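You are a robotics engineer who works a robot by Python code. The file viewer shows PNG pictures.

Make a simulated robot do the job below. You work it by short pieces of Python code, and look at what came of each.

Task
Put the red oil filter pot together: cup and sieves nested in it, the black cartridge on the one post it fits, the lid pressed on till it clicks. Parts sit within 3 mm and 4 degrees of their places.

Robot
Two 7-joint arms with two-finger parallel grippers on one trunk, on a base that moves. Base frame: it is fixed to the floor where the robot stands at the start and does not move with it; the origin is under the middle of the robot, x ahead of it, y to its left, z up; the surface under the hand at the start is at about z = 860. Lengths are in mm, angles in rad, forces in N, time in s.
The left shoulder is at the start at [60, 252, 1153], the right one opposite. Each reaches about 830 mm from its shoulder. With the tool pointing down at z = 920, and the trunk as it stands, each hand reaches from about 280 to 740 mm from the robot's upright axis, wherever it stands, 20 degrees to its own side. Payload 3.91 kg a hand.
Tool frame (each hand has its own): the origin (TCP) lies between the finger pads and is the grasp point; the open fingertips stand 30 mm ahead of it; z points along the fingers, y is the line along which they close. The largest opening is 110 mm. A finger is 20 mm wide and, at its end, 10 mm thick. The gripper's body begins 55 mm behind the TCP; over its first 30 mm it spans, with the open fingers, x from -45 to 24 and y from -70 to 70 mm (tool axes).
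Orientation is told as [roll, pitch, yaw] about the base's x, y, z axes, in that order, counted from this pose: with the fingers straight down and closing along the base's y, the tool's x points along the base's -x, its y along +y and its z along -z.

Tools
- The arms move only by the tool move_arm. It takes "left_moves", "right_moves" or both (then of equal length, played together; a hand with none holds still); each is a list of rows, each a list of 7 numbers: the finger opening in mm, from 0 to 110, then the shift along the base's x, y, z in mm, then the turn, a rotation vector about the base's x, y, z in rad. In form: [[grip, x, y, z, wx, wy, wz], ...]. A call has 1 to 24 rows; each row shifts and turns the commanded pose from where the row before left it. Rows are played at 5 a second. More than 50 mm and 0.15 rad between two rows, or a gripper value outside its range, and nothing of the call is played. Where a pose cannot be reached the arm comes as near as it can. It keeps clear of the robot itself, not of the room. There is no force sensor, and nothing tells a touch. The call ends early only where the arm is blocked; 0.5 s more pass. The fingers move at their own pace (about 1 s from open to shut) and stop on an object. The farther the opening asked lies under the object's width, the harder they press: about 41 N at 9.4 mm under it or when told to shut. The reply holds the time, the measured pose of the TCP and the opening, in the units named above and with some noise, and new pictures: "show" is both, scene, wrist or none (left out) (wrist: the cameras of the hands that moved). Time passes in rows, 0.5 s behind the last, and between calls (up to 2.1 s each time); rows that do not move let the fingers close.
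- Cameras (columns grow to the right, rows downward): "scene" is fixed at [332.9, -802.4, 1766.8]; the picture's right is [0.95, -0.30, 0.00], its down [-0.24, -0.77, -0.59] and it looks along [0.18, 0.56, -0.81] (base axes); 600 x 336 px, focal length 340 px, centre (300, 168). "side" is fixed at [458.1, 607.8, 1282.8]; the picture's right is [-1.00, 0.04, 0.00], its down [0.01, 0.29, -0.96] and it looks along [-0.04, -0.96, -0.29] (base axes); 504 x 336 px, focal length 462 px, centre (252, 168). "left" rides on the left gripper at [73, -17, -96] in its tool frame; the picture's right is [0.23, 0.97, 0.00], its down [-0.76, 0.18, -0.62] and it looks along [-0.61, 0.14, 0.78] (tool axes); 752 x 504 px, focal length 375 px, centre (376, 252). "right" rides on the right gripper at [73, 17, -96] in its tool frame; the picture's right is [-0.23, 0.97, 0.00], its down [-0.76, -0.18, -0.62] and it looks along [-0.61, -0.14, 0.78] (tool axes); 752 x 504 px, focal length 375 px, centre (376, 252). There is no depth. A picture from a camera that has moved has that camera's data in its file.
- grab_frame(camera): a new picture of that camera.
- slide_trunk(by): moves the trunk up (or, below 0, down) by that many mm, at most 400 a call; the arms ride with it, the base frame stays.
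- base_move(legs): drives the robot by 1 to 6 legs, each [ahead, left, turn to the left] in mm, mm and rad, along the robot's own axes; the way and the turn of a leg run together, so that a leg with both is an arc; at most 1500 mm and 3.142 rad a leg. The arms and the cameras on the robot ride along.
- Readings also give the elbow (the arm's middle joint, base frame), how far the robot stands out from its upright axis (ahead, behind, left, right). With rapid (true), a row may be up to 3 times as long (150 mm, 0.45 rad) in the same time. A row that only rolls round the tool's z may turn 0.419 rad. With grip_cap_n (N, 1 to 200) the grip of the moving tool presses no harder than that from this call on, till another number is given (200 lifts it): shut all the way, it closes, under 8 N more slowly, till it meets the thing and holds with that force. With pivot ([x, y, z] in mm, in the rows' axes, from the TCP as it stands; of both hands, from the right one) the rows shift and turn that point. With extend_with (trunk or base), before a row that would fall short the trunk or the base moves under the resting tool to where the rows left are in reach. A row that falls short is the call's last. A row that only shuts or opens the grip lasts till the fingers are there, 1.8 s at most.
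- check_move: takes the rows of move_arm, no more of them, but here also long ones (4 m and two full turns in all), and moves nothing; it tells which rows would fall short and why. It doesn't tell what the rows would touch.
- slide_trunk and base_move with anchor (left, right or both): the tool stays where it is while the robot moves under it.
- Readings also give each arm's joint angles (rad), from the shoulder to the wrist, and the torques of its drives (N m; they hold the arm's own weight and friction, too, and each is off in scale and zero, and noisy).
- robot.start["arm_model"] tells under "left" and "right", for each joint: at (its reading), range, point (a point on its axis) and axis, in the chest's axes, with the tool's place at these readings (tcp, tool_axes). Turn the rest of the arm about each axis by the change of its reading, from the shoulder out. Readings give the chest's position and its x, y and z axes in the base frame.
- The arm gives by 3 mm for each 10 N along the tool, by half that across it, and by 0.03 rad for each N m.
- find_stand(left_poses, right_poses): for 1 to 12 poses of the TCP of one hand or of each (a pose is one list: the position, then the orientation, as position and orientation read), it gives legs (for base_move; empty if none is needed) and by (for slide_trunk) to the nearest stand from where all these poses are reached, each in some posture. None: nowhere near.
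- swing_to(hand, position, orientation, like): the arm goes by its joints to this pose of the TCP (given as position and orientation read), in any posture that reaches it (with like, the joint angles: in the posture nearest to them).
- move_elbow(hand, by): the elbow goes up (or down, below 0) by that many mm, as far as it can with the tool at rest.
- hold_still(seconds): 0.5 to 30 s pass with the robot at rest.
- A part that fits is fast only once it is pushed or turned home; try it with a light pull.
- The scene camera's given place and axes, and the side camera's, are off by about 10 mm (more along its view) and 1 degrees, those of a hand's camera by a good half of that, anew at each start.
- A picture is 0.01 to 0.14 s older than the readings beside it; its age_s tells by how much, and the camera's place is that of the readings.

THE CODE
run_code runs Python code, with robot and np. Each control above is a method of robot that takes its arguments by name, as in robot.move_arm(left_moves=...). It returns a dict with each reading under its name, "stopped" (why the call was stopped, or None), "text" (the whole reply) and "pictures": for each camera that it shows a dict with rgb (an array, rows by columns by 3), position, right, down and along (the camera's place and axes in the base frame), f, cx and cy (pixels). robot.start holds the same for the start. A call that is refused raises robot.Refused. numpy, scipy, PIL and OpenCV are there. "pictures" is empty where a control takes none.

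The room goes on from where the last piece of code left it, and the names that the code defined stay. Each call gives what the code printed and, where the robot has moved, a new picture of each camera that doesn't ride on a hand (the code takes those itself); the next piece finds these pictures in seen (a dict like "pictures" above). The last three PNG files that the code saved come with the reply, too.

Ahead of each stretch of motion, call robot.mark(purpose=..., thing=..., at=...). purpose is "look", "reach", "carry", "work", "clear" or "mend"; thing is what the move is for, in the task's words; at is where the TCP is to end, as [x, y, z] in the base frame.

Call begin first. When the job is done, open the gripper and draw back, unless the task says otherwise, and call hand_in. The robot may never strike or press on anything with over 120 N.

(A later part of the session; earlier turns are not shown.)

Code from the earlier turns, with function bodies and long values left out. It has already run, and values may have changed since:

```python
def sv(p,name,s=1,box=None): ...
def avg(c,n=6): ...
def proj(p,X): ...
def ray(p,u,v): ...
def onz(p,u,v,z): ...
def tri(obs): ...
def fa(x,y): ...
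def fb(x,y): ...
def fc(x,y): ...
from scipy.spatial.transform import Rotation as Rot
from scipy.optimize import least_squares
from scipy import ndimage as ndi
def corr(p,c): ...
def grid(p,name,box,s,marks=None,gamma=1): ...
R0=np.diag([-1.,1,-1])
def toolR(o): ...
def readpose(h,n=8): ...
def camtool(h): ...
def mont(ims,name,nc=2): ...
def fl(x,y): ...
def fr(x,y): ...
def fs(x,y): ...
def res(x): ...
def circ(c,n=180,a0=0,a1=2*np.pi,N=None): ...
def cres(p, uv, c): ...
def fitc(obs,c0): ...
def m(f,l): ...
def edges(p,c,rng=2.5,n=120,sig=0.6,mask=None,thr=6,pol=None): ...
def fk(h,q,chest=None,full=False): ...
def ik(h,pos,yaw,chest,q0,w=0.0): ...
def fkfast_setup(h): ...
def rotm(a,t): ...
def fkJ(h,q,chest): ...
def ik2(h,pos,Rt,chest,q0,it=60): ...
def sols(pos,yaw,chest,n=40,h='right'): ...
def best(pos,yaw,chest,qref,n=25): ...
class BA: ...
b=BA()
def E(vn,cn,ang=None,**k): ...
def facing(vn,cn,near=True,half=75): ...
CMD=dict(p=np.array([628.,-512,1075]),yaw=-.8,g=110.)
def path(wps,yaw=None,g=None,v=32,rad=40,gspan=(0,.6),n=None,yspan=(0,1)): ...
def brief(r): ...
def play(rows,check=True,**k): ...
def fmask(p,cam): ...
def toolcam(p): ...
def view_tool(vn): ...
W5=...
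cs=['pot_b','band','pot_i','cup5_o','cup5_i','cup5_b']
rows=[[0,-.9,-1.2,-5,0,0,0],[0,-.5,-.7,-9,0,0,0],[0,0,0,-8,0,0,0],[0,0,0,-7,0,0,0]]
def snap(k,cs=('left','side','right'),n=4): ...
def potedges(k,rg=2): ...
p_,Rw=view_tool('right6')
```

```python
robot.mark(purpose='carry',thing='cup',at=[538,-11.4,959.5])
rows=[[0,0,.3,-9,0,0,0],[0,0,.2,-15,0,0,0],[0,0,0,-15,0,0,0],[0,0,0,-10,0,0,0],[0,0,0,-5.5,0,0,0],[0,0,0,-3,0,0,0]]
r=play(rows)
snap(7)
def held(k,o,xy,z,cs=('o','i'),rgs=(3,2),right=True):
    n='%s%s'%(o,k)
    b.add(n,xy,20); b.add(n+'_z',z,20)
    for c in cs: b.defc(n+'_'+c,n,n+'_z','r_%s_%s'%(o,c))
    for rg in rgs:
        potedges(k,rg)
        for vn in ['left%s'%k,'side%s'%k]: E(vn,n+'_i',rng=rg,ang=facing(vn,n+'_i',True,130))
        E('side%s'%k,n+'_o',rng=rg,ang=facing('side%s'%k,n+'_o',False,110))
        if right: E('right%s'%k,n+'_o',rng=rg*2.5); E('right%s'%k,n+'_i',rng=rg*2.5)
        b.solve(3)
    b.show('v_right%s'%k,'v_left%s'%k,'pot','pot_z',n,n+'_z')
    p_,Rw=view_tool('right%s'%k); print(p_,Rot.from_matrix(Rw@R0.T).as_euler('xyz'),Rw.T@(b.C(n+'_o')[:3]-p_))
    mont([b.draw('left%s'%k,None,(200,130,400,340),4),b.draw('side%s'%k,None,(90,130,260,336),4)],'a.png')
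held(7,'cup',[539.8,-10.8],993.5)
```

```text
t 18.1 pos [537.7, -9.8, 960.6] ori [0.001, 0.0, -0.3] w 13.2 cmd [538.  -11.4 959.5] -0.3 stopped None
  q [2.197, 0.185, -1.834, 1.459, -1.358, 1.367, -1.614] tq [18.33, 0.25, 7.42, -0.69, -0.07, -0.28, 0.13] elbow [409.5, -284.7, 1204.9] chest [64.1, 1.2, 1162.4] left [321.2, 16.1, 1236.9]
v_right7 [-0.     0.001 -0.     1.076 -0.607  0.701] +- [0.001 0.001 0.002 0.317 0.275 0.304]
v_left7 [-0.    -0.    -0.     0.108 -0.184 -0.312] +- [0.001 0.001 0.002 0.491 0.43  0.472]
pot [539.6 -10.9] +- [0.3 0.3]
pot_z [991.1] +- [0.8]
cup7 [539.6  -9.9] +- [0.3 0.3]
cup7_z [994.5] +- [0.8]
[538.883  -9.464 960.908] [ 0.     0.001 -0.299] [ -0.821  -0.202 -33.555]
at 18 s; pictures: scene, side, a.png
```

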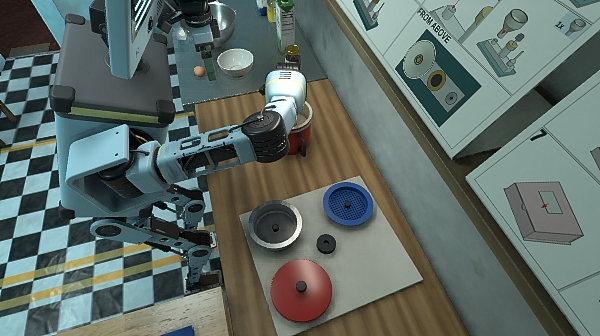

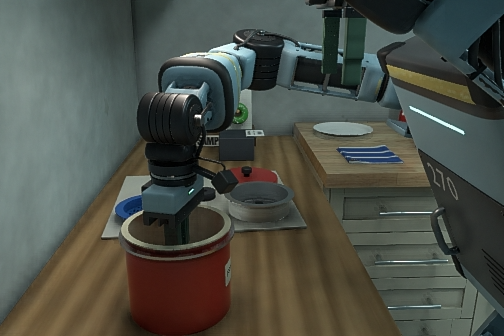

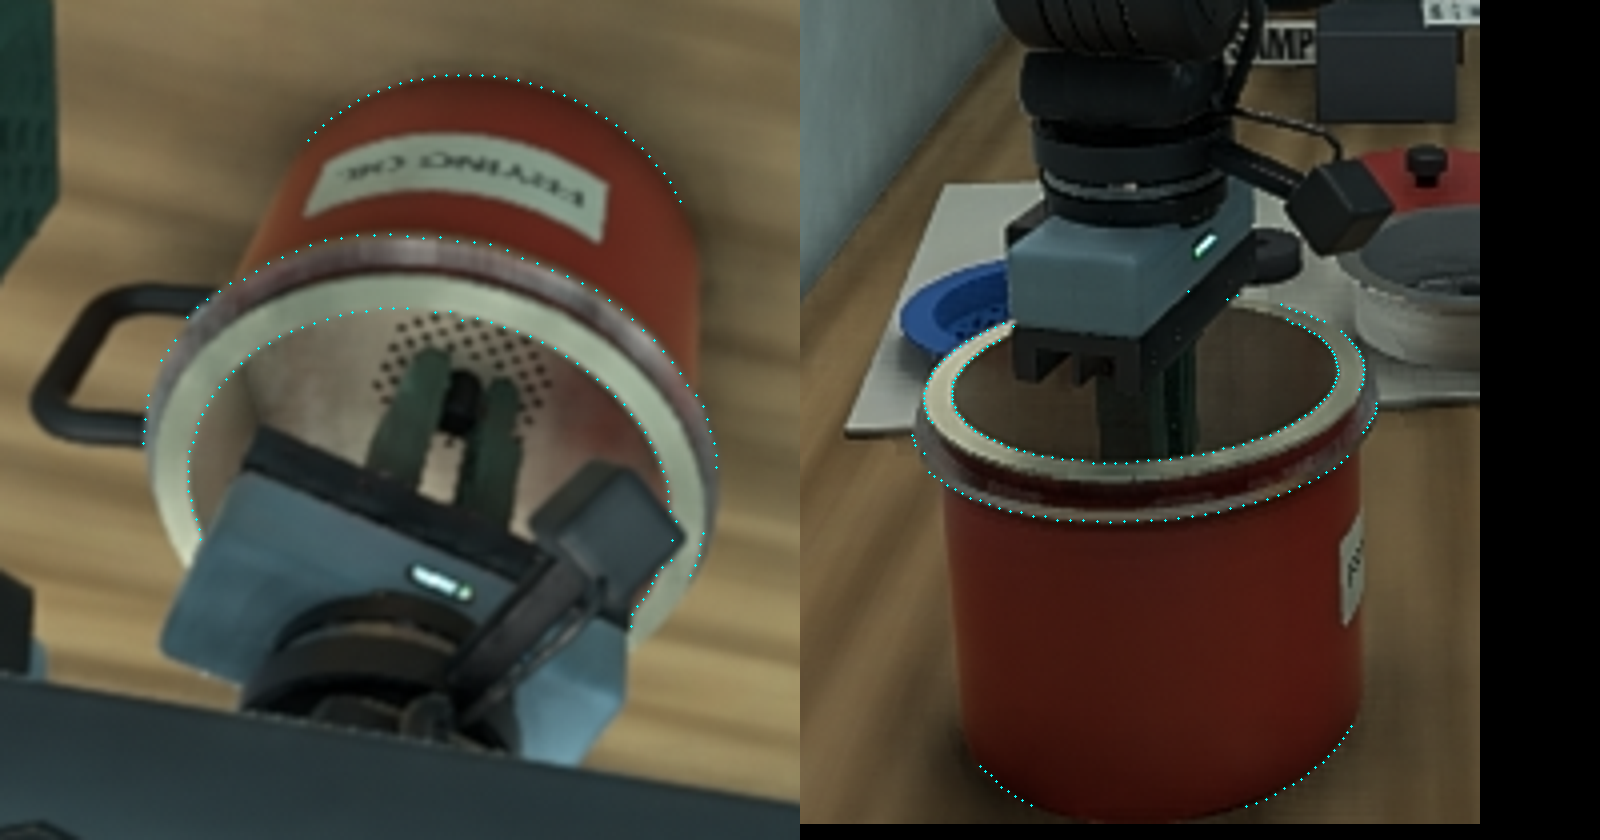

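```python
robot.mark(purpose='clear',thing='cup',at=[538,-11.4,1050])
r=play([[36,0,0,0,0,0,0]],check=False)
snap(8)
b.show('cart','cart_z','zmat')
c=b.C('cart')
rows=path([[538,-11.4,1075],[c[0],-330,1030],[c[0],c[1],975],[c[0],c[1],898]],g=74,v=36,rad=60,gspan=(.2,.7))
print(len(rows)); print((CMD['p']+np.cumsum(np.array(rows)[:,1:4],0)).round())
robot.mark(purpose='reach',thing='black cartridge',at=[float(c[0]),float(c[1]),898])
r=play(rows)
if r:
    snap(9,('right','side','left'))
    b.draw('right9','a.png',(0,0,752,504),2,['cart','cart_b','bore','st_o','bl_o','lid'],.8)
```

```text
t 18.9 pos [537.5, -9.6, 960.6] ori [0.001, 0.0, -0.3] w 36.3 cmd [538.  -11.4 959.5] -0.3 stopped None
  q [2.197, 0.185, -1.834, 1.459, -1.36, 1.367, -1.614] tq [17.98, -0.08, 7.26, -1.39, 0.1, -0.06, -0.02] elbow [409.5, -284.7, 1204.9] chest [64.0, 1.2, 1162.3] left [321.2, 16.2, 1236.7]
cart [ 525.6 -444.7] +- [0.4 0.4]
cart_z [881.7] +- [0.8]
zmat [865.] +- [0.8]
19
[[ 538.  -11.  970.]
 [ 538.  -11.  994.]
 [ 538.  -13. 1030.]
 [ 537.  -29. 1060.]
 [ 536.  -64. 1067.]
 [ 535. -100. 1063.]
 [ 533. -135. 1058.]
 [ 532. -171. 1053.]
 [ 530. -206. 1047.]
 [ 529. -242. 1042.]
 [ 528. -277. 1037.]
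 [ 527. -312. 1030.]
 [ 526. -347. 1020.]
 [ 526. -380. 1006.]
 [ 526. -411.  988.]
 [ 526. -434.  961.]
 [ 526. -444.  927.]
 [ 526. -445.  905.]
 [ 526. -445.  898.]]
t 23.0 pos [526.8, -443.5, 898.4] ori [-0.003, 0.001, -0.297] w 74.3 cmd [ 525.6 -444.7  898. ] -0.3 stopped None
  q [2.168, 1.14, -1.974, 1.604, -1.515, 1.311, -2.402] tq [13.62, -2.15, 8.28, -0.31, 0.0, -0.12, -0.01] elbow [247.2, -543.7, 1165.5] chest [64.3, 1.3, 1161.9] left [321.2, 16.3, 1237.0]
at 23 s; pictures: scene, side, a.png
```

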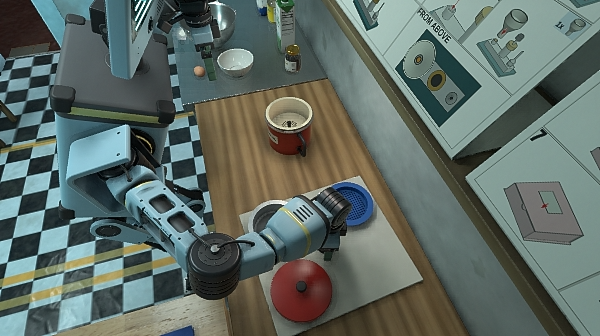

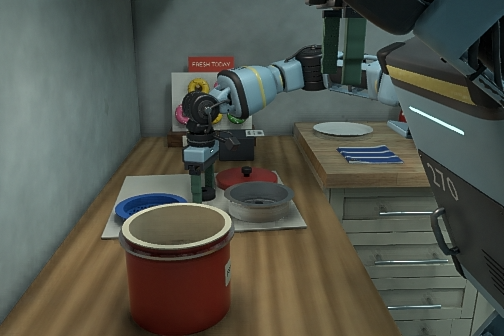

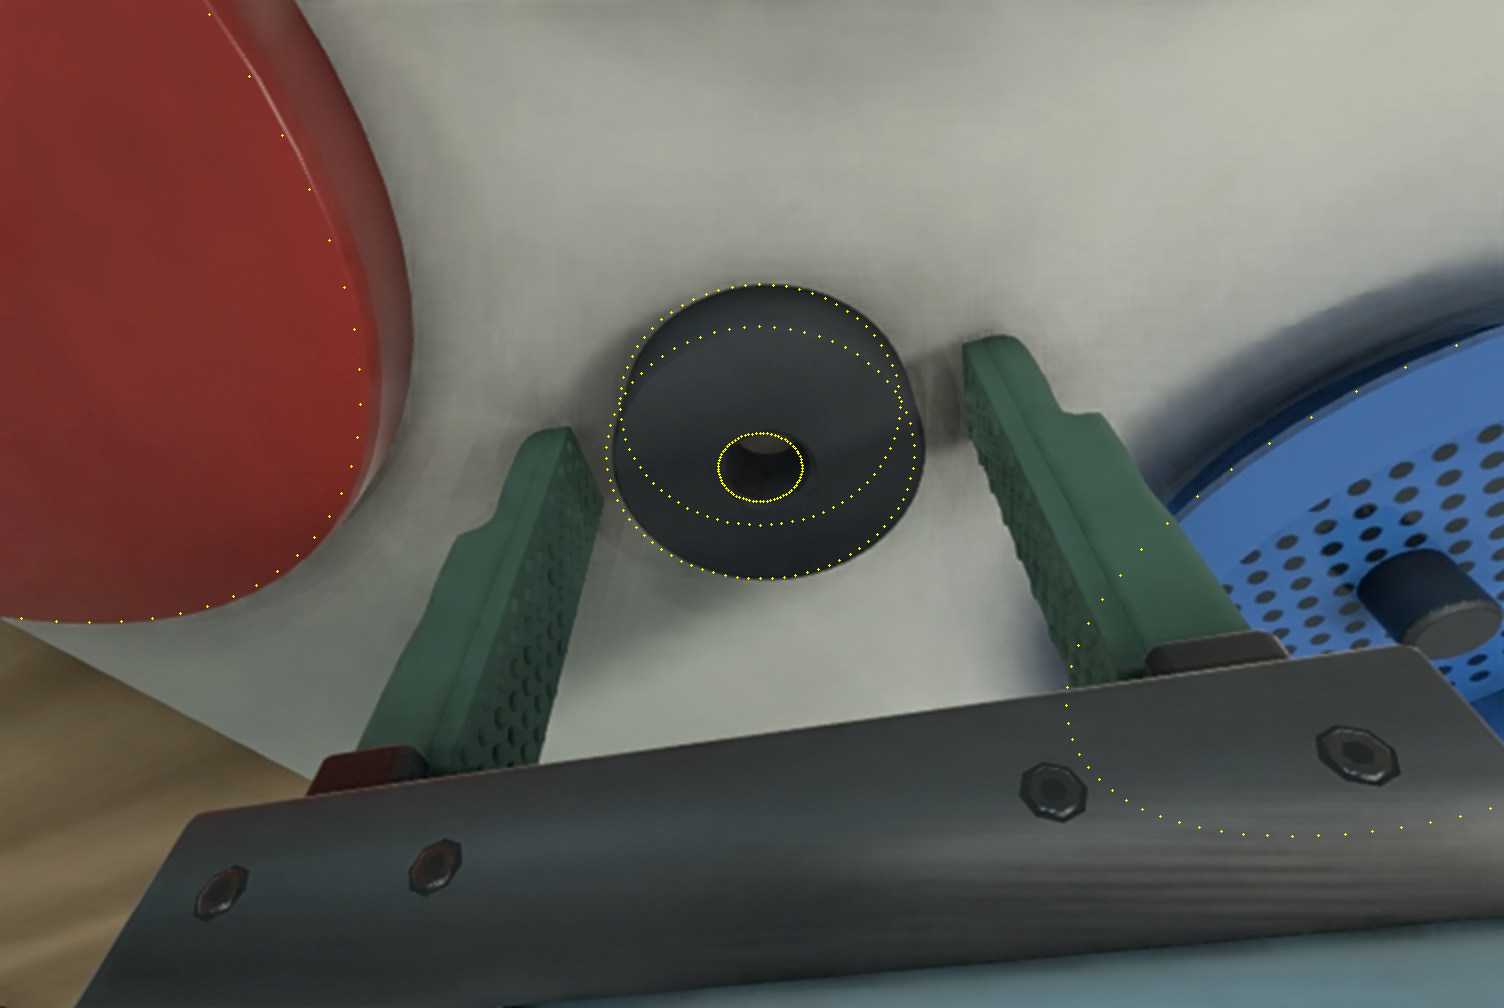

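```python
b.par['v_right9']['s'][3:]=1.0
b.defc('lid_b','lid','zmat','r_lid_b',None,81.5)
b.add('cart_d',-17,10); b.circ['cart_b']=('cart','cart_z+cart_d','r_cart')
for rg in [6,2.5]:
    E('right9','cart',ang=facing('right9','cart',False,100),rng=rg,pol=[1,1,1]);E('right9','cart_b',ang=facing('right9','cart',True,60),rng=rg,pol=[1,1,1])
    E('right9','lid',ang=facing('right9','lid',False,100),rng=rg,pol=[0,1,1])
    E('right9','lid_b',ang=facing('right9','lid',True,50),rng=rg,pol=[0,1,1])
    E('right9','bl_o',rng=rg,pol=[-1,-1,-1])
    E('right9','bl_pb',ang=facing('right9','bl_pb',True,80),rng=rg,pol=[1,1,1],n=40)
    b.solve(3)
b.show('c_right','v_right9','cart','cart_z','cart_d','r_cart','zmat','lid','lid_z','r_lid','r_lid_b','bl','bl_z','bl_dpb')
p_,Rw=view_tool('right9'); print(p_,Rot.from_matrix(Rw@R0.T).as_euler('xyz'),Rw.T@(b.C('cart')[:3]-p_))
b.draw('right9','a.png',(280,120,490,310),6,['cart','cart_b','bore'],.5)
b.draw('right9','b.png',(0,0,752,504),2)
```

```text
c_right [ 0.002 -0.006  0.004 -2.475 -5.093  0.328] +- [0.001 0.001 0.001 0.179 0.452 0.582]
v_right9 [ 0.001  0.001  0.003 -1.319  0.264 -0.363] +- [0.002 0.001 0.001 0.354 0.351 0.358]
cart [ 525.6 -444.5] +- [0.4 0.4]
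cart_z [881.7] +- [0.8]
cart_d [-16.1] +- [0.2]
r_cart [27.8] +- [0.1]
zmat [862.5] +- [1.1]
lid [ 418.  -548.5] +- [0.4 0.4]
lid_z [881.2] +- [0.8]
r_lid [81.2] +- [0.2]
r_lid_b [78.5] +- [0.3]
bl [ 633.5 -340.9] +- [0.4 0.3]
bl_z [886.7] +- [0.8]
bl_dpb [-17.9] +- [0.2]
[ 525.855 -444.141  898.516] [ 0.     0.    -0.299] [ 0.094 -0.415 16.789]
at 23 s; pictures: a.png, b.png
```

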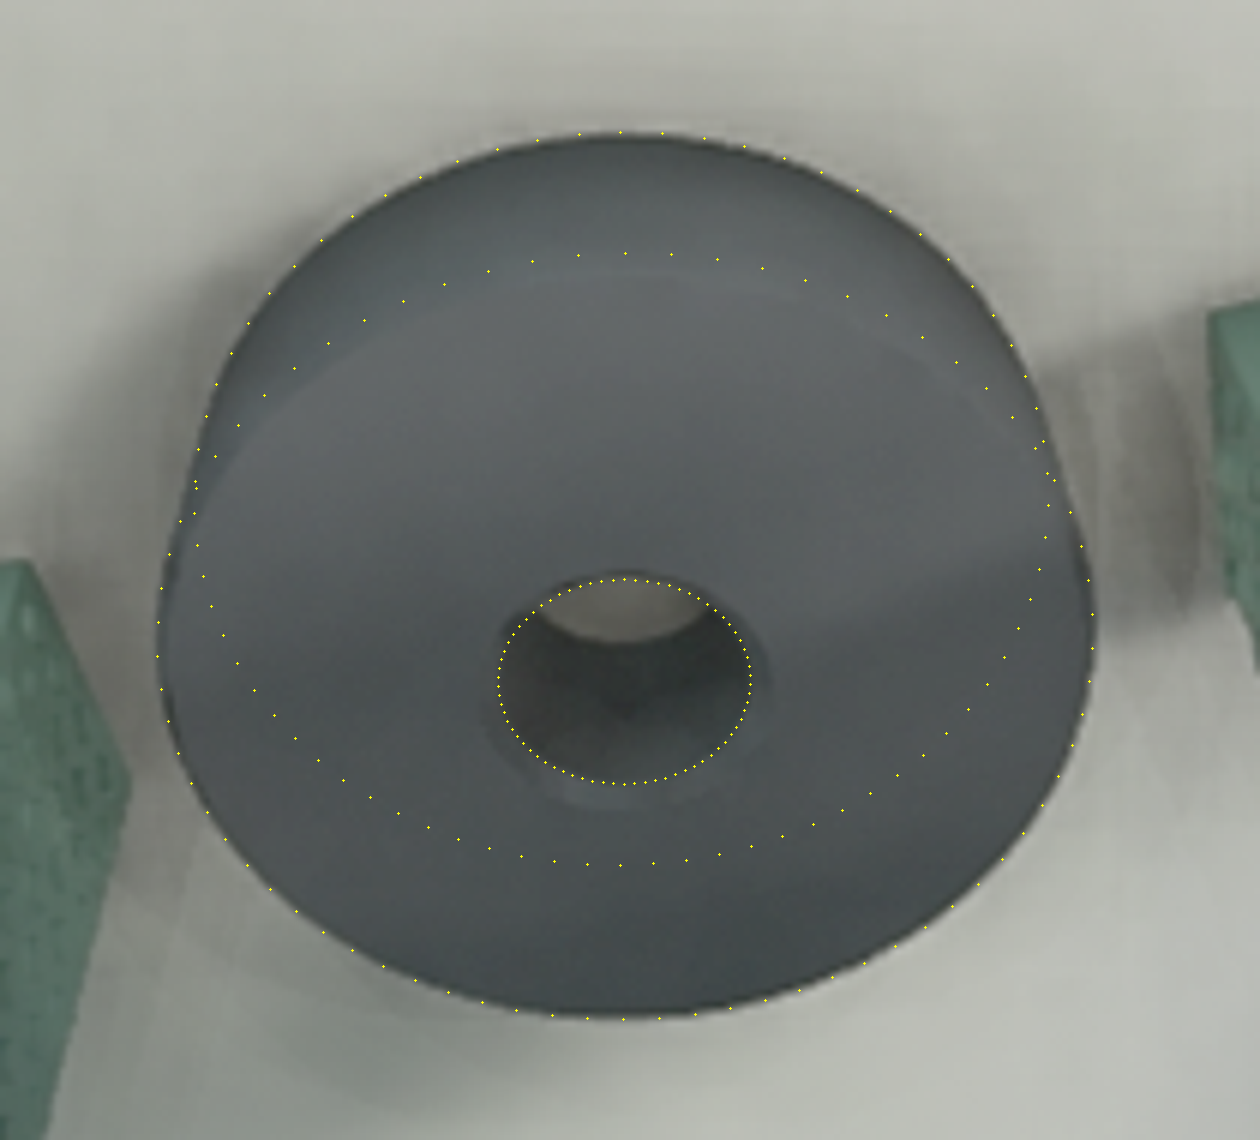

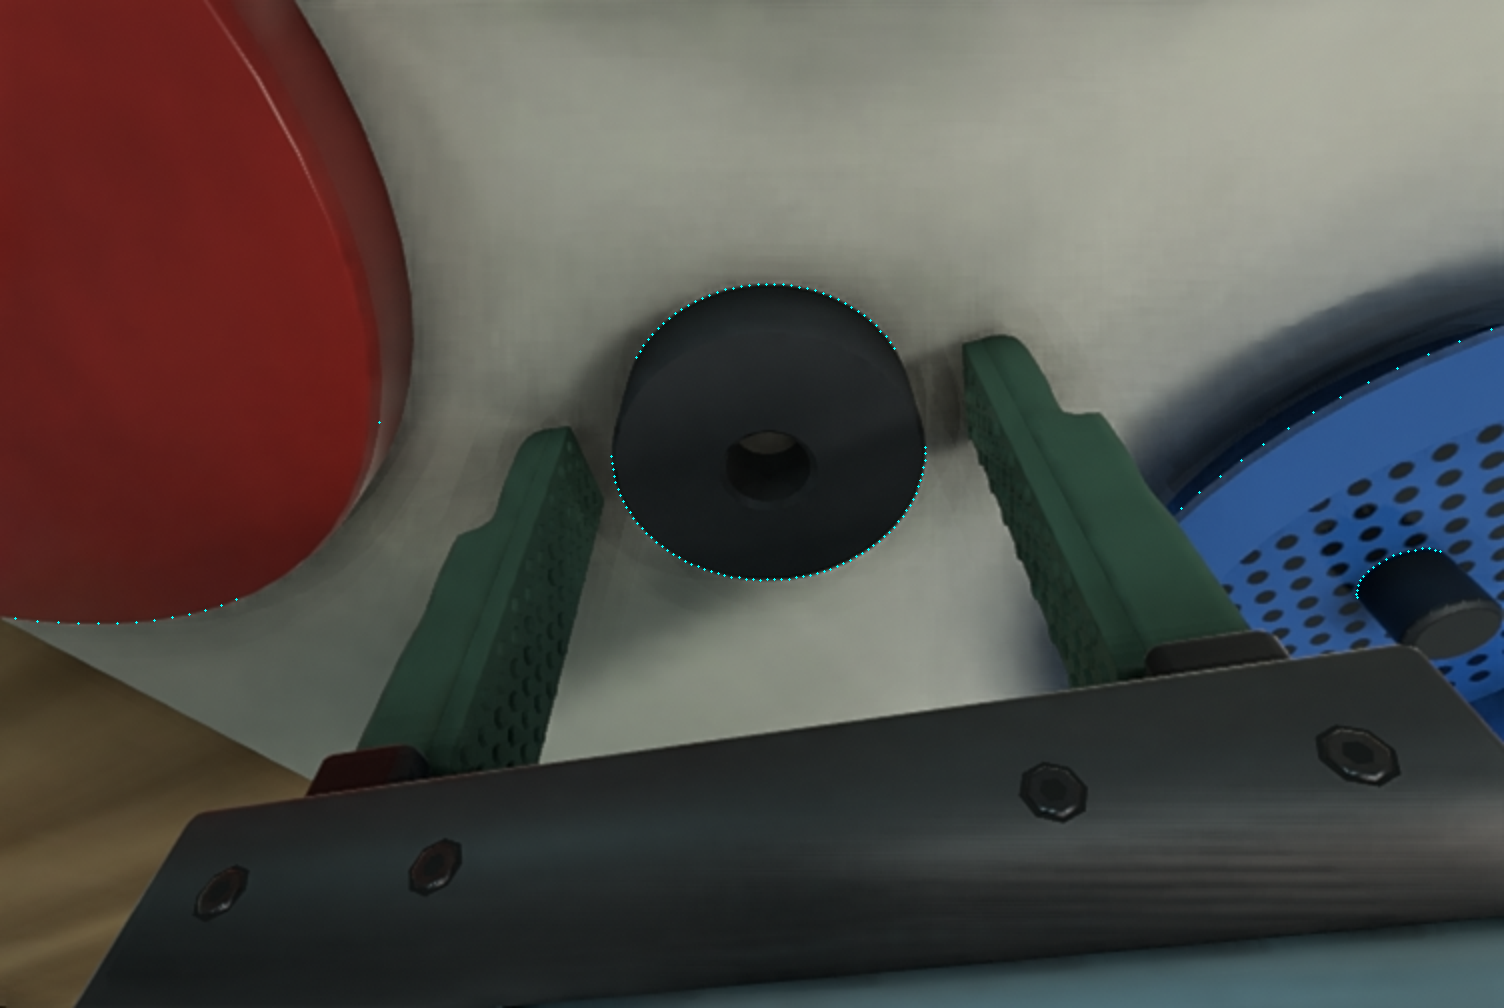

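```python
b.eobs=[o for o in b.eobs if o[:2] not in (('right9','lid_b'),('right9','bl_o'))]
robot.mark(purpose='reach',thing='black cartridge',at=[525.6,-444.7,898])
r=play([[0,0,0,0,0,0,0]],check=False)
rows=path([[525.6,-444.7,975],[530,-300,1045],[539,-11,1075],[539,-11,992]],v=36,rad=55)
print(len(rows)); print((CMD['p']+np.cumsum(np.array(rows)[:,1:4],0)).round())
if 50<r['right_width']<58:
    robot.mark(purpose='carry',thing='black cartridge',at=[539,-11,962])
    r=play(rows)
    if r:
        snap(10)
        b.draw('right10','a.png',(0,0,752,504),2,['cup7_o','cup7_i'],.7)
        mont([b.draw('left10',None,(200,130,400,340),4,[],.7),b.draw('side10',None,(90,130,260,336),4,[])],'b.png')
```

```text
t 24.1 pos [526.6, -443.9, 898.3] ori [-0.004, 0.0, -0.3] w 54.3 cmd [ 525.6 -444.7  898. ] -0.3 stopped None
  q [2.166, 1.141, -1.972, 1.604, -1.515, 1.311, -2.402] tq [14.19, -1.9, 8.09, -0.69, 0.06, 0.01, -0.04] elbow [242.7, -542.9, 1167.0] chest [64.3, 1.2, 1162.0] left [321.3, 16.2, 1236.8]
18
[[ 526. -445.  908.]
 [ 526. -444.  933.]
 [ 526. -432.  967.]
 [ 527. -406.  993.]
 [ 528. -374. 1009.]
 [ 529. -341. 1025.]
 [ 530. -307. 1038.]
 [ 531. -271. 1047.]
 [ 532. -235. 1052.]
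 [ 533. -199. 1056.]
 [ 534. -162. 1059.]
 [ 535. -126. 1063.]
 [ 537.  -90. 1067.]
 [ 538.  -53. 1070.]
 [ 539.  -21. 1056.]
 [ 539.  -11. 1021.]
 [ 539.  -11.  999.]
 [ 539.  -11.  992.]]
t 28.2 pos [539.9, -12.0, 991.8] ori [-0.001, 0.001, -0.297] w 54.3 cmd [539. -11. 992.] -0.3 stopped None
  q [2.217, 0.195, -1.792, 1.452, -1.34, 1.421, -1.627] tq [18.85, 0.64, 7.8, -1.41, 0.01, -0.14, -0.01] elbow [408.5, -285.3, 1224.2] chest [62.3, -0.7, 1164.9] left [321.3, 16.2, 1236.9]
at 28 s; pictures: scene, side, a.png, b.png
```

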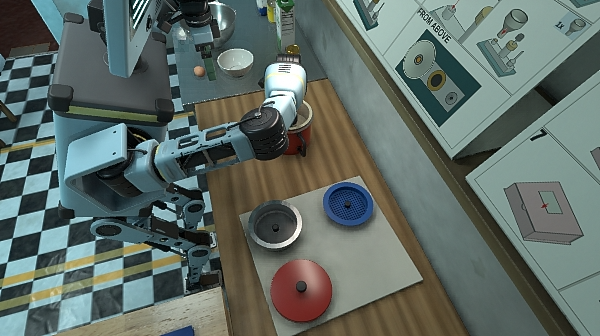

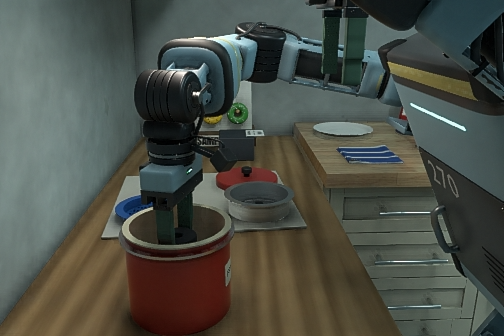

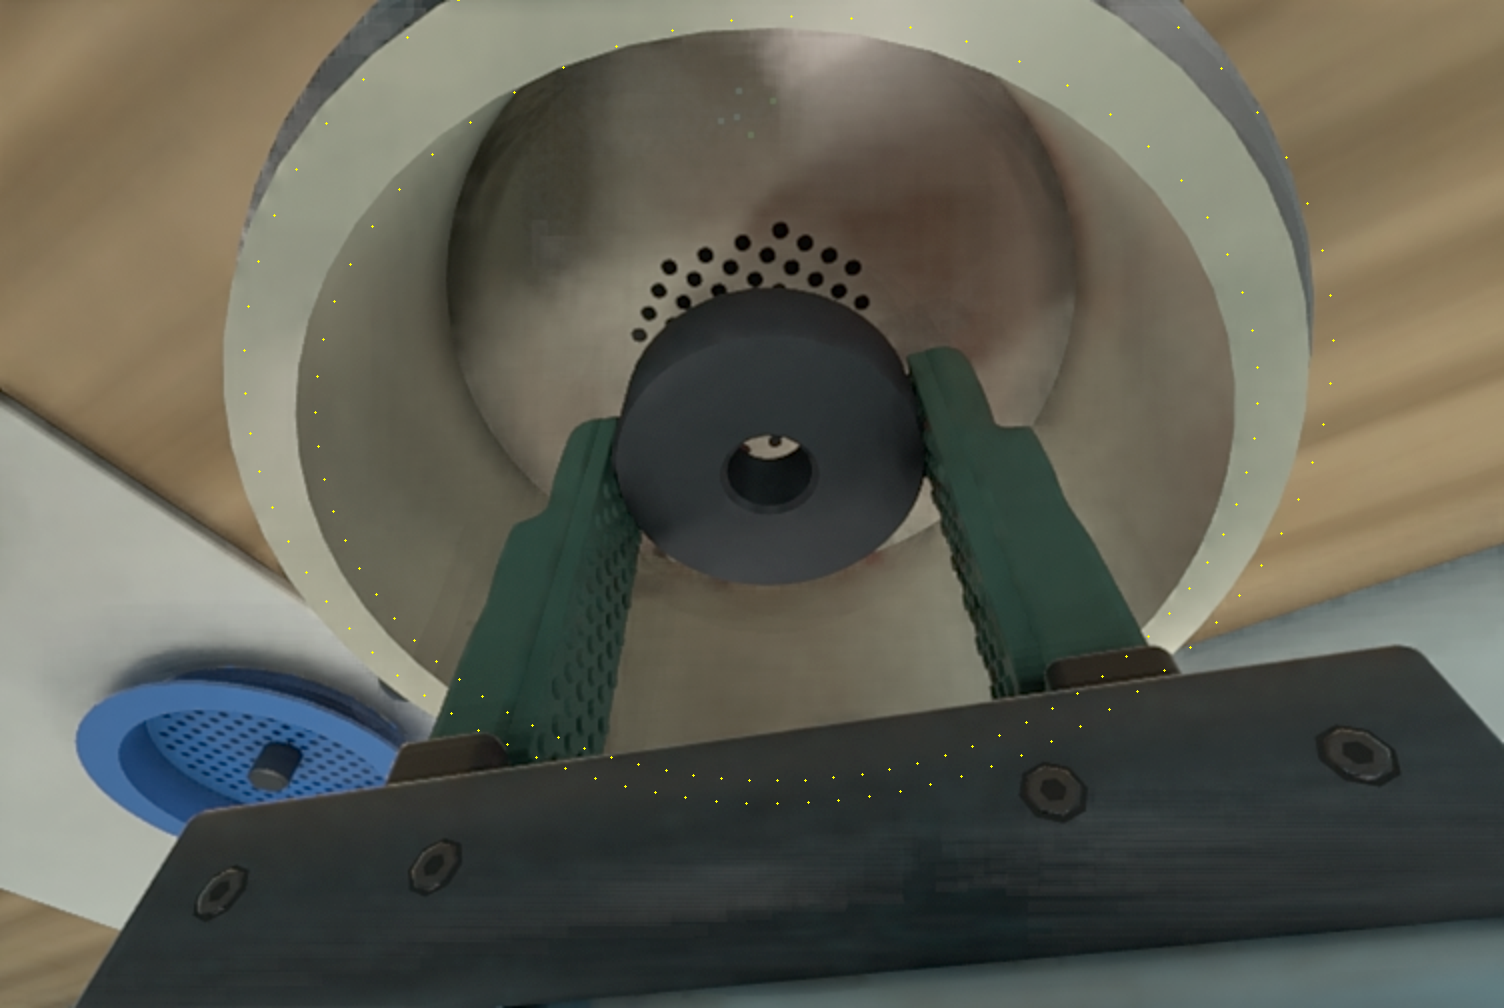

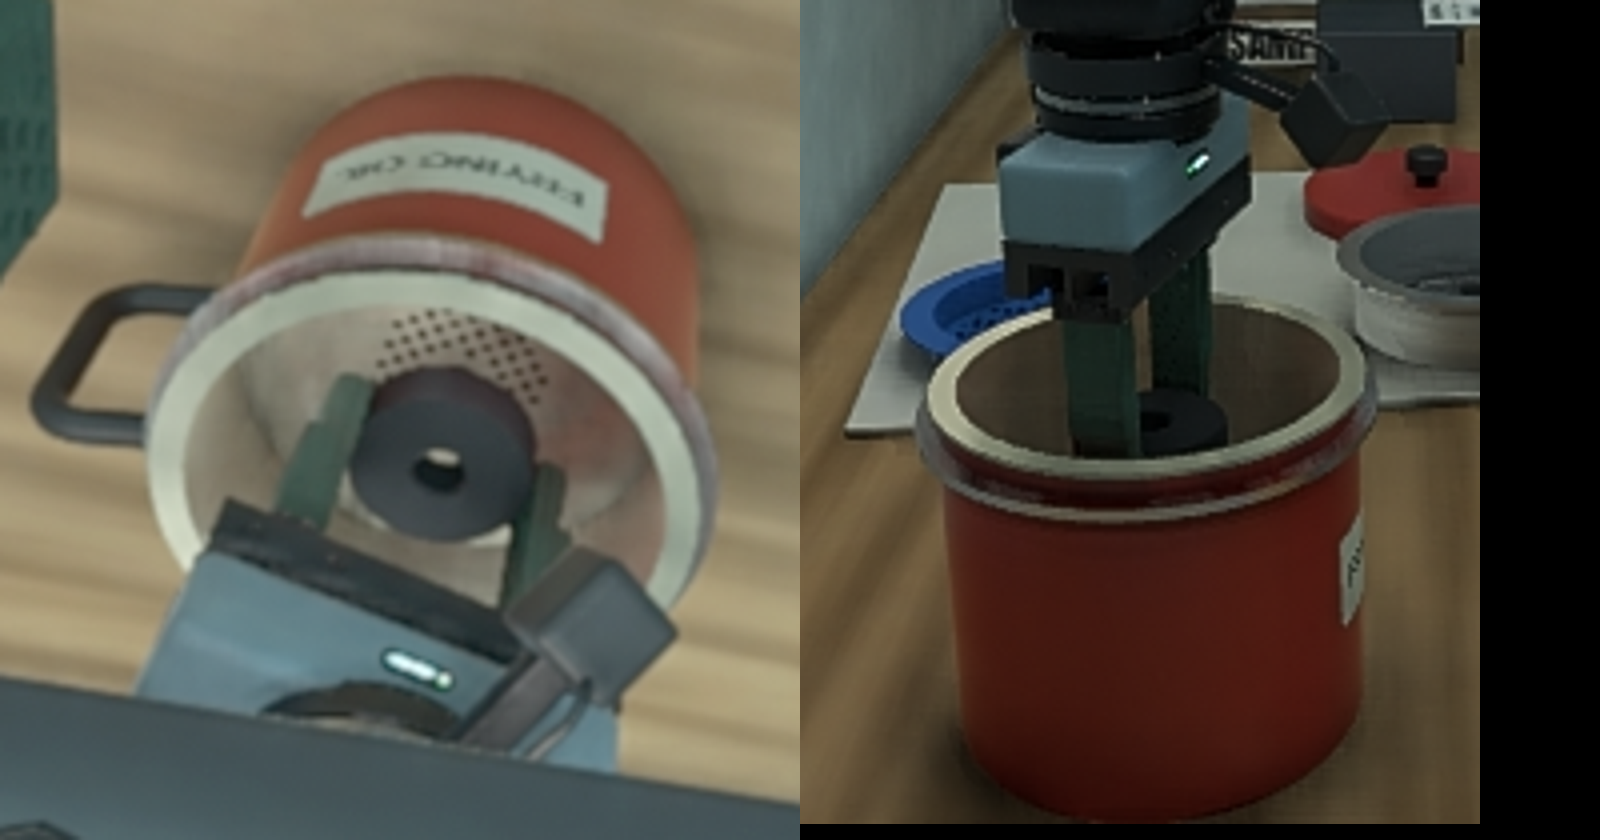

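```python
b.par['v_right10']['s'][3:]=1.0
b.add('cup10',[539,-12],20); b.add('cup10_z',994,20)
for c in 'oi': b.defc('cup10_'+c,'cup10','cup10_z','r_cup_'+c)
b.defc('cup10_pt','cup10','cup10_z+cup_dpt','r_cup_p')
b.add('cart10',[540,-12],20); b.add('cart10_z',975,20)
b.defc('cart10','cart10','cart10_z','r_cart'); b.defc('cart10_b','cart10','cart10_z+cart_d','r_cart'); b.defc('bore10','cart10','cart10_z','r_bore')
b.eobs.append(('right10','cup10_i',np.array([(297,400),(1235,390),(790,28)])/2,.3))
b.eobs.append(('right10','cart10',np.array([(616,460),(926,455),(770,584)])/2,.3))
b.solve(3)
for rg in [3,2]:
    for k in (9,10):
        potedges(k,rg)
        for vn in ['left%s'%k,'side%s'%k]: E(vn,'cup10_i',rng=rg,ang=facing(vn,'cup10_i',True,130) if k==10 else None)
        E('side%s'%k,'cup10_o',rng=rg,ang=facing('side%s'%k,'cup10_o',False,110))
    E('right10','cup10_o',rng=rg*1.5); E('right10','cup10_i',rng=rg*1.5)
    for vn in ['right10','left10']:
        E(vn,'cart10',ang=facing(vn,'cart10',False,65),rng=rg*1.3,pol=[1,1,1]);E(vn,'cart10_b',ang=facing(vn,'cart10',True,60),rng=rg*1.3,pol=[1,1,1])
    E('right10','bl_o',rng=rg,ang=facing('right10','bl_o',False,100)); E('right10','bl_i',rng=rg)
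    b.solve(3)
b.show('c_right','v_right10','pot','pot_z','cup7','cup10','cup10_z','cart10','cart10_z')
p_,Rw=view_tool('right10'); print(p_,Rot.from_matrix(Rw@R0.T).as_euler('xyz'),Rw.T@(b.C('cart10')[:3]-p_))
# floor holes
def dots(p,box):
    g=p['rgb'].astype(float).mean(2); bg=ndi.grey_closing(g,size=(15,15)); d=(bg-g)/bg
    M=d>.5; lab,n=ndi.label(M); out=[]
    for i in range(1,n+1):
        m_=lab==i
        if 12<m_.sum()<110:
            m2=ndi.binary_dilation(m_,iterations=1); v,u=ndi.center_of_mass(d*m2)
            if box[0]<u<box[2] and box[1]<v<box[3]: out.append((u+.5,v+.5))
    return np.array(out)
q=b.cam('right3'); d3=np.array([onz(q,u,v,b.C('cup_pb')[2])[:2] for u,v in dots(q,(300,130,460,200))])-b.C('cup_pb')[:2]
q=b.cam('right10'); zf=b.par['cup10_z']['v'][0]+b.par['cup_dpb']['v'][0]; d10=np.array([onz(q,u,v,zf)[:2] for u,v in dots(q,(300,100,460,175))])
def icp(src,dst,x0):
    x=np.array(x0,float)
    for _ in range(4):
        T=lambda x: src@np.array([[np.cos(x[2]),np.sin(x[2])],[-np.sin(x[2]),np.cos(x[2])]])+x[:2]
        D_=np.linalg.norm(dst[:,None]-T(x)[None],axis=2); j=D_.argmin(1); ok=D_.min(1)<2
        s_=least_squares(lambda x:(T(x)[j[ok]]-dst[ok]).ravel(),x,loss='soft_l1',f_scale=.2); x=s_.x
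    return x,ok.sum(),np.std(s_.fun)
print('post from holes',icp(d3,d10,[*b.par['cup10']['v'],.495]))
b.draw('right10','a.png',(0,0,752,504),2,None,.7)
```

```text
c_right [ 0.002 -0.006  0.004 -2.435 -5.067  0.395] +- [0.001 0.001 0.001 0.169 0.45  0.581]
v_right10 [ 0.001 -0.     0.     1.027 -0.538  0.112] +- [0.001 0.001 0.001 0.284 0.264 0.265]
pot [539.8 -11. ] +- [0.3 0.2]
pot_z [991.4] +- [0.8]
cup7 [539.7 -10. ] +- [0.3 0.3]
cup10 [538.9 -11.8] +- [0.3 0.3]
cup10_z [994.4] +- [0.8]
cart10 [539.6 -10.7] +- [0.3 0.3]
cart10_z [975.4] +- [0.8]
[539.897 -10.678 990.475] [ 0.001  0.002 -0.298] [ 0.217 -0.121 15.091]
post from holes (array([538.956, -11.825,   0.491]), np.int64(18), np.float64(0.049041939319763535))
at 28 s; pictures: a.png
```

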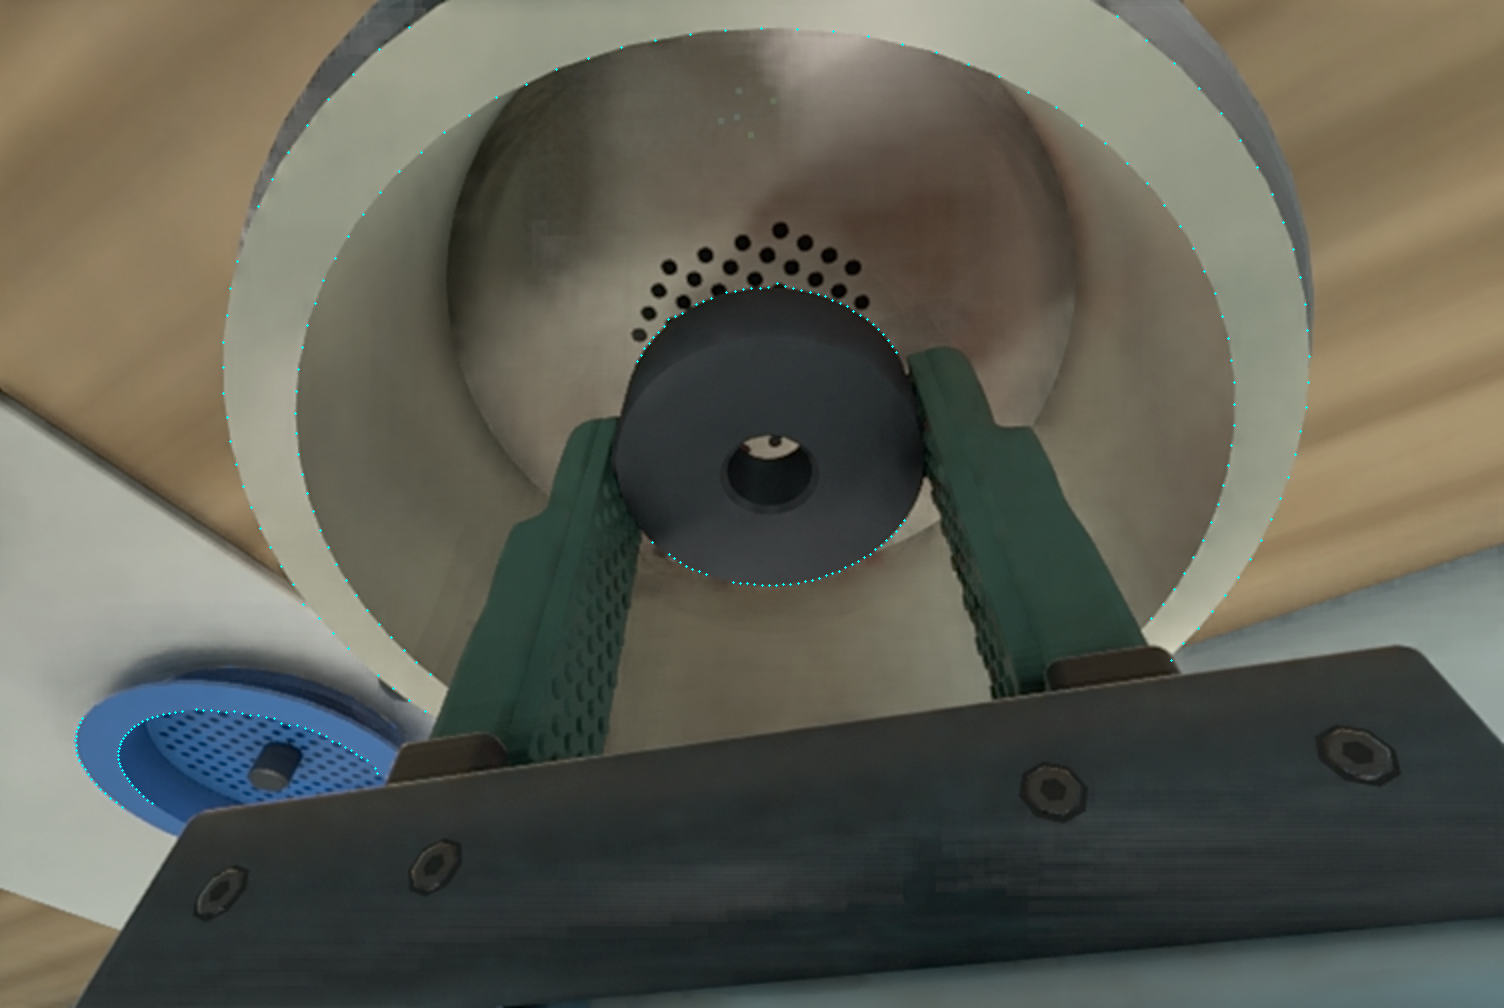

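```python
E('side10','cart10',ang=(170,260),rng=2,pol=[1,.5,0],thr=3)
E('side10','bore10',rng=1.5,pol=[1,1,1],thr=3,n=24)
for k,cn in [(9,'cart'),(10,'cart10')]:
    E('right%d'%k,cn,ang=facing('right%d'%k,cn,False,100),rng=2,pol=[1,1,1],n=180); E('right%d'%k,cn+'_b',ang=facing('right%d'%k,cn,True,65),rng=2,pol=[1,1,1],n=180)
b.solve(3)
b.show('cup10','cup10_z','cart10','cart10_z')
p_,Rw=view_tool('right10'); print(p_,Rot.from_matrix(Rw@R0.T).as_euler('xyz'),Rw.T@(b.C('cart10')[:3]-p_))
mont([b.draw('right9',None,(290,130,480,310),4,['cart','cart_b','bore'],.5),b.draw('right10',None,(290,130,480,310),4,['cart10','cart10_b','bore10'],.5),b.draw('side10',None,(150,210,210,260),12,['cart10','bore10'],.5),b.draw('left10',None,(280,215,345,275),11,['cart10','cart10_b','bore10'],.5)],'a.png')
```

```text
cup10 [539.  -11.8] +- [0.3 0.3]
cup10_z [994.4] +- [0.8]
cart10 [539.8 -10.7] +- [0.3 0.3]
cart10_z [975.2] +- [0.8]
[539.933 -10.681 990.452] [ 0.001  0.002 -0.299] [ 0.106 -0.122 15.272]
at 28 s; pictures: a.png
```

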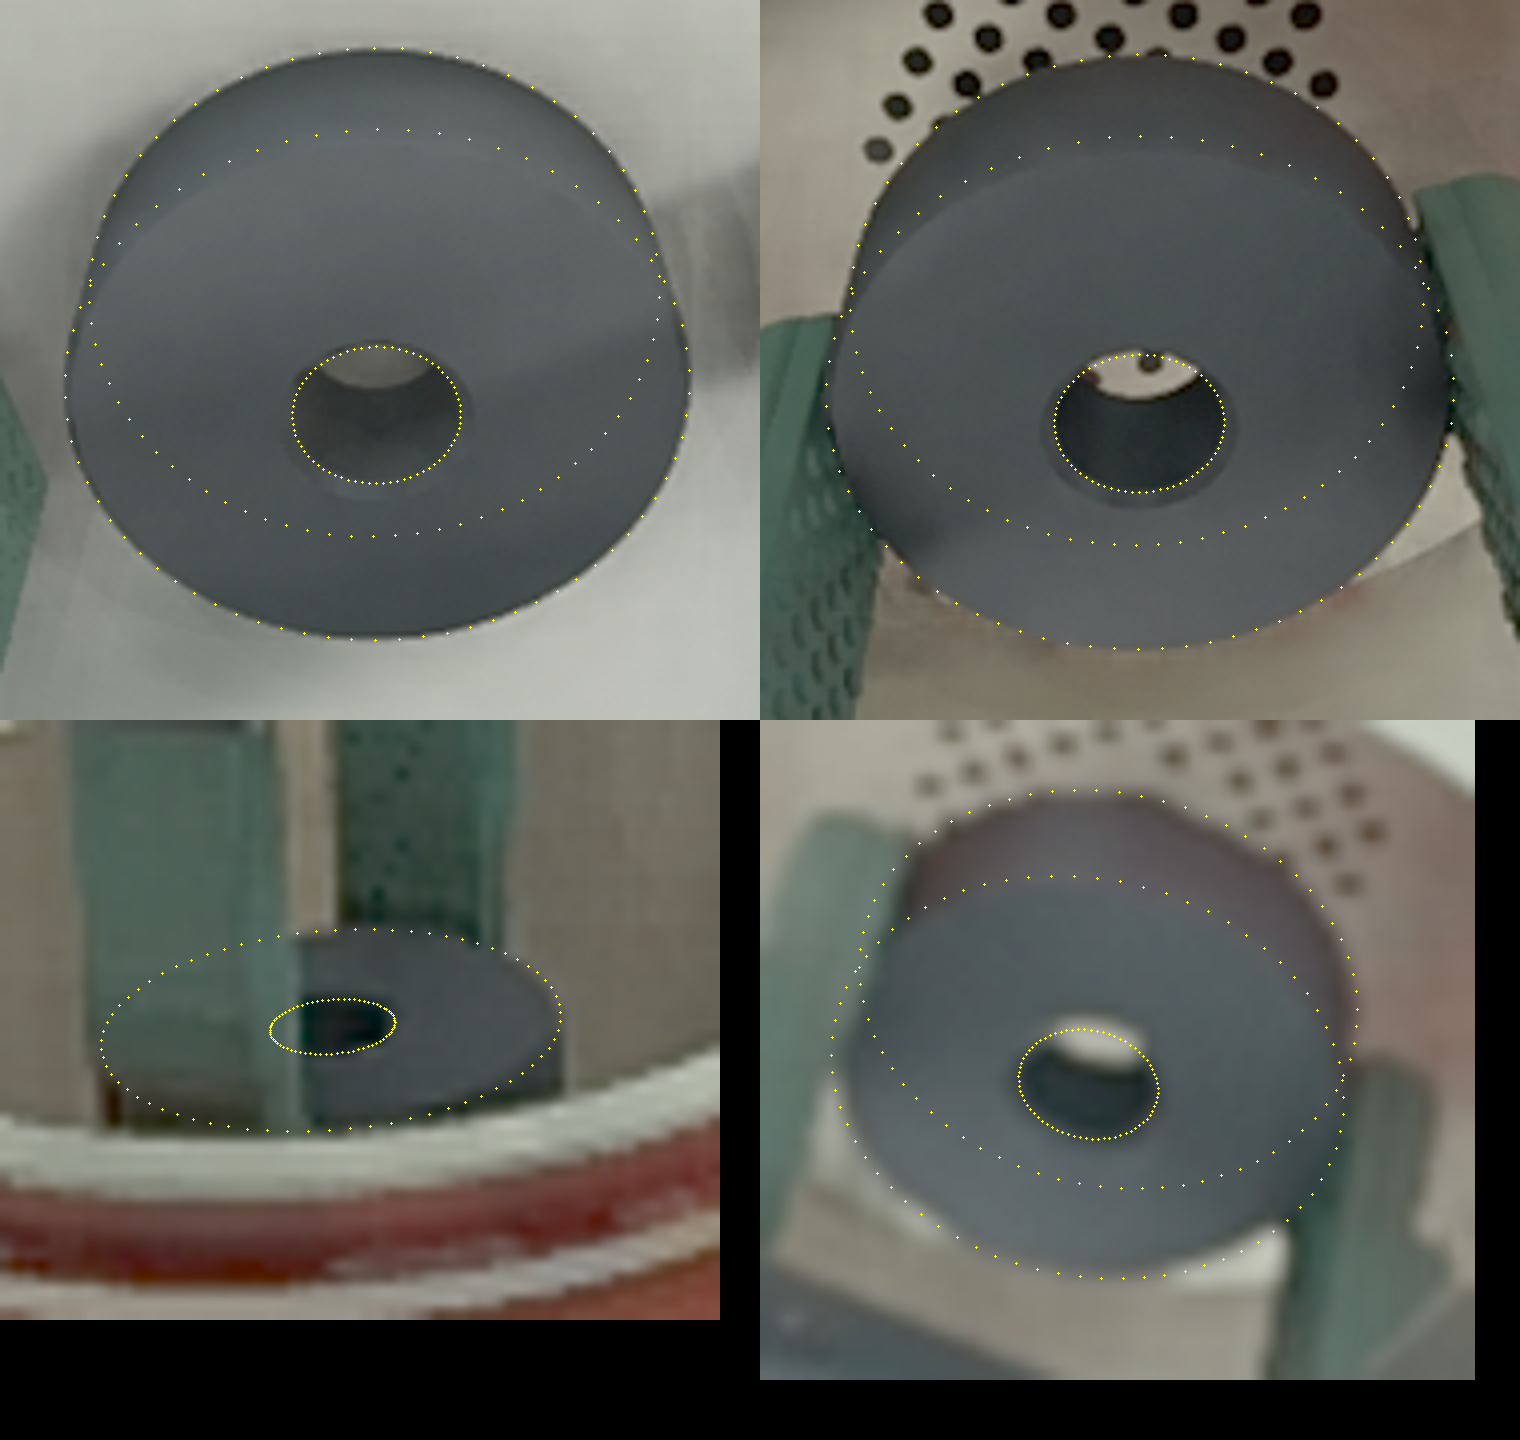

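```python
robot.mark(purpose='carry',thing='black cartridge',at=[538.2,-12.1,960.5])
rows=[[0,-.6,-.8,-3,0,0,0],[0,-.2,-.3,-4,0,0,0],[0,0,0,-4,0,0,0],[0,0,0,-5,0,0,0],[0,0,0,-6,0,0,0],[0,0,0,-6,0,0,0],[0,0,0,-3.5,0,0,0]]
r=play(rows)
snap(11)
def cartfit(k,xy,z):
    n='cart%d'%k; m_='cup%d'%k
    b.par['v_right%d'%k]['s'][3:]=1.0
    b.add(m_,xy,20); b.add(m_+'_z',994.4,20)
    for c in 'oi': b.defc(m_+'_'+c,m_,m_+'_z','r_cup_'+c)
    b.add(n,xy,20); b.add(n+'_z',z,20)
    b.defc(n,n,n+'_z','r_cart'); b.defc(n+'_b',n,n+'_z+cart_d','r_cart'); b.defc(m_+'_pt',m_,m_+'_z+cup_dpt','r_cup_p')
    for rg in [3,2]:
        potedges(k,rg)
        for vn in ['left%s'%k,'side%s'%k]: E(vn,m_+'_i',rng=rg,ang=facing(vn,m_+'_i',True,130))
        E('side%s'%k,m_+'_o',rng=rg,ang=facing('side%s'%k,m_+'_o',False,110))
        E('right%d'%k,m_+'_o',rng=rg*3); E('right%d'%k,m_+'_i',rng=rg*3)
        for vn in ['right%d'%k,'left%d'%k]:
            E(vn,n,ang=facing(vn,n,False,65),rng=rg*1.5,pol=[1,1,1]);E(vn,n+'_b',ang=facing(vn,n,True,60),rng=rg*1.5,pol=[1,1,1])
        b.solve(3)
    b.show('v_right%d'%k,m_,m_+'_z',n,n+'_z')
    p_,Rw=view_tool('right%d'%k); print(p_,Rot.from_matrix(Rw@R0.T).as_euler('xyz'),Rw.T@(b.C(n)[:3]-p_))
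    b.draw('right%d'%k,'a.png',(0,0,752,504),2,[n,n+'_b',m_+'_i',m_+'_pt'],.6)
cartfit(11,[539,-11.8],945)
```

```text
t 29.8 pos [538.6, -12.6, 961.8] ori [-0.001, 0.001, -0.297] w 54.3 cmd [538.2 -12.1 960.5] -0.3 stopped None
  q [2.206, 0.192, -1.838, 1.468, -1.354, 1.367, -1.614] tq [18.26, -0.04, 7.56, -1.87, 0.15, 0.03, -0.08] elbow [408.2, -287.8, 1206.0] chest [63.2, -1.3, 1159.8] left [321.3, 16.2, 1236.9]
v_right11 [-0.    -0.    -0.001  0.362  1.174  0.473] +- [0.001 0.001 0.002 0.313 0.254 0.29 ]
cup11 [538.8 -11.4] +- [0.3 0.3]
cup11_z [994.5] +- [0.8]
cart11 [537.9 -11.5] +- [0.3 0.3]
cart11_z [946.4] +- [0.8]
[538.116 -11.527 961.599] [ 0.001  0.002 -0.299] [ 0.173 -0.053 15.238]
at 30 s; pictures: scene, side, a.png
```

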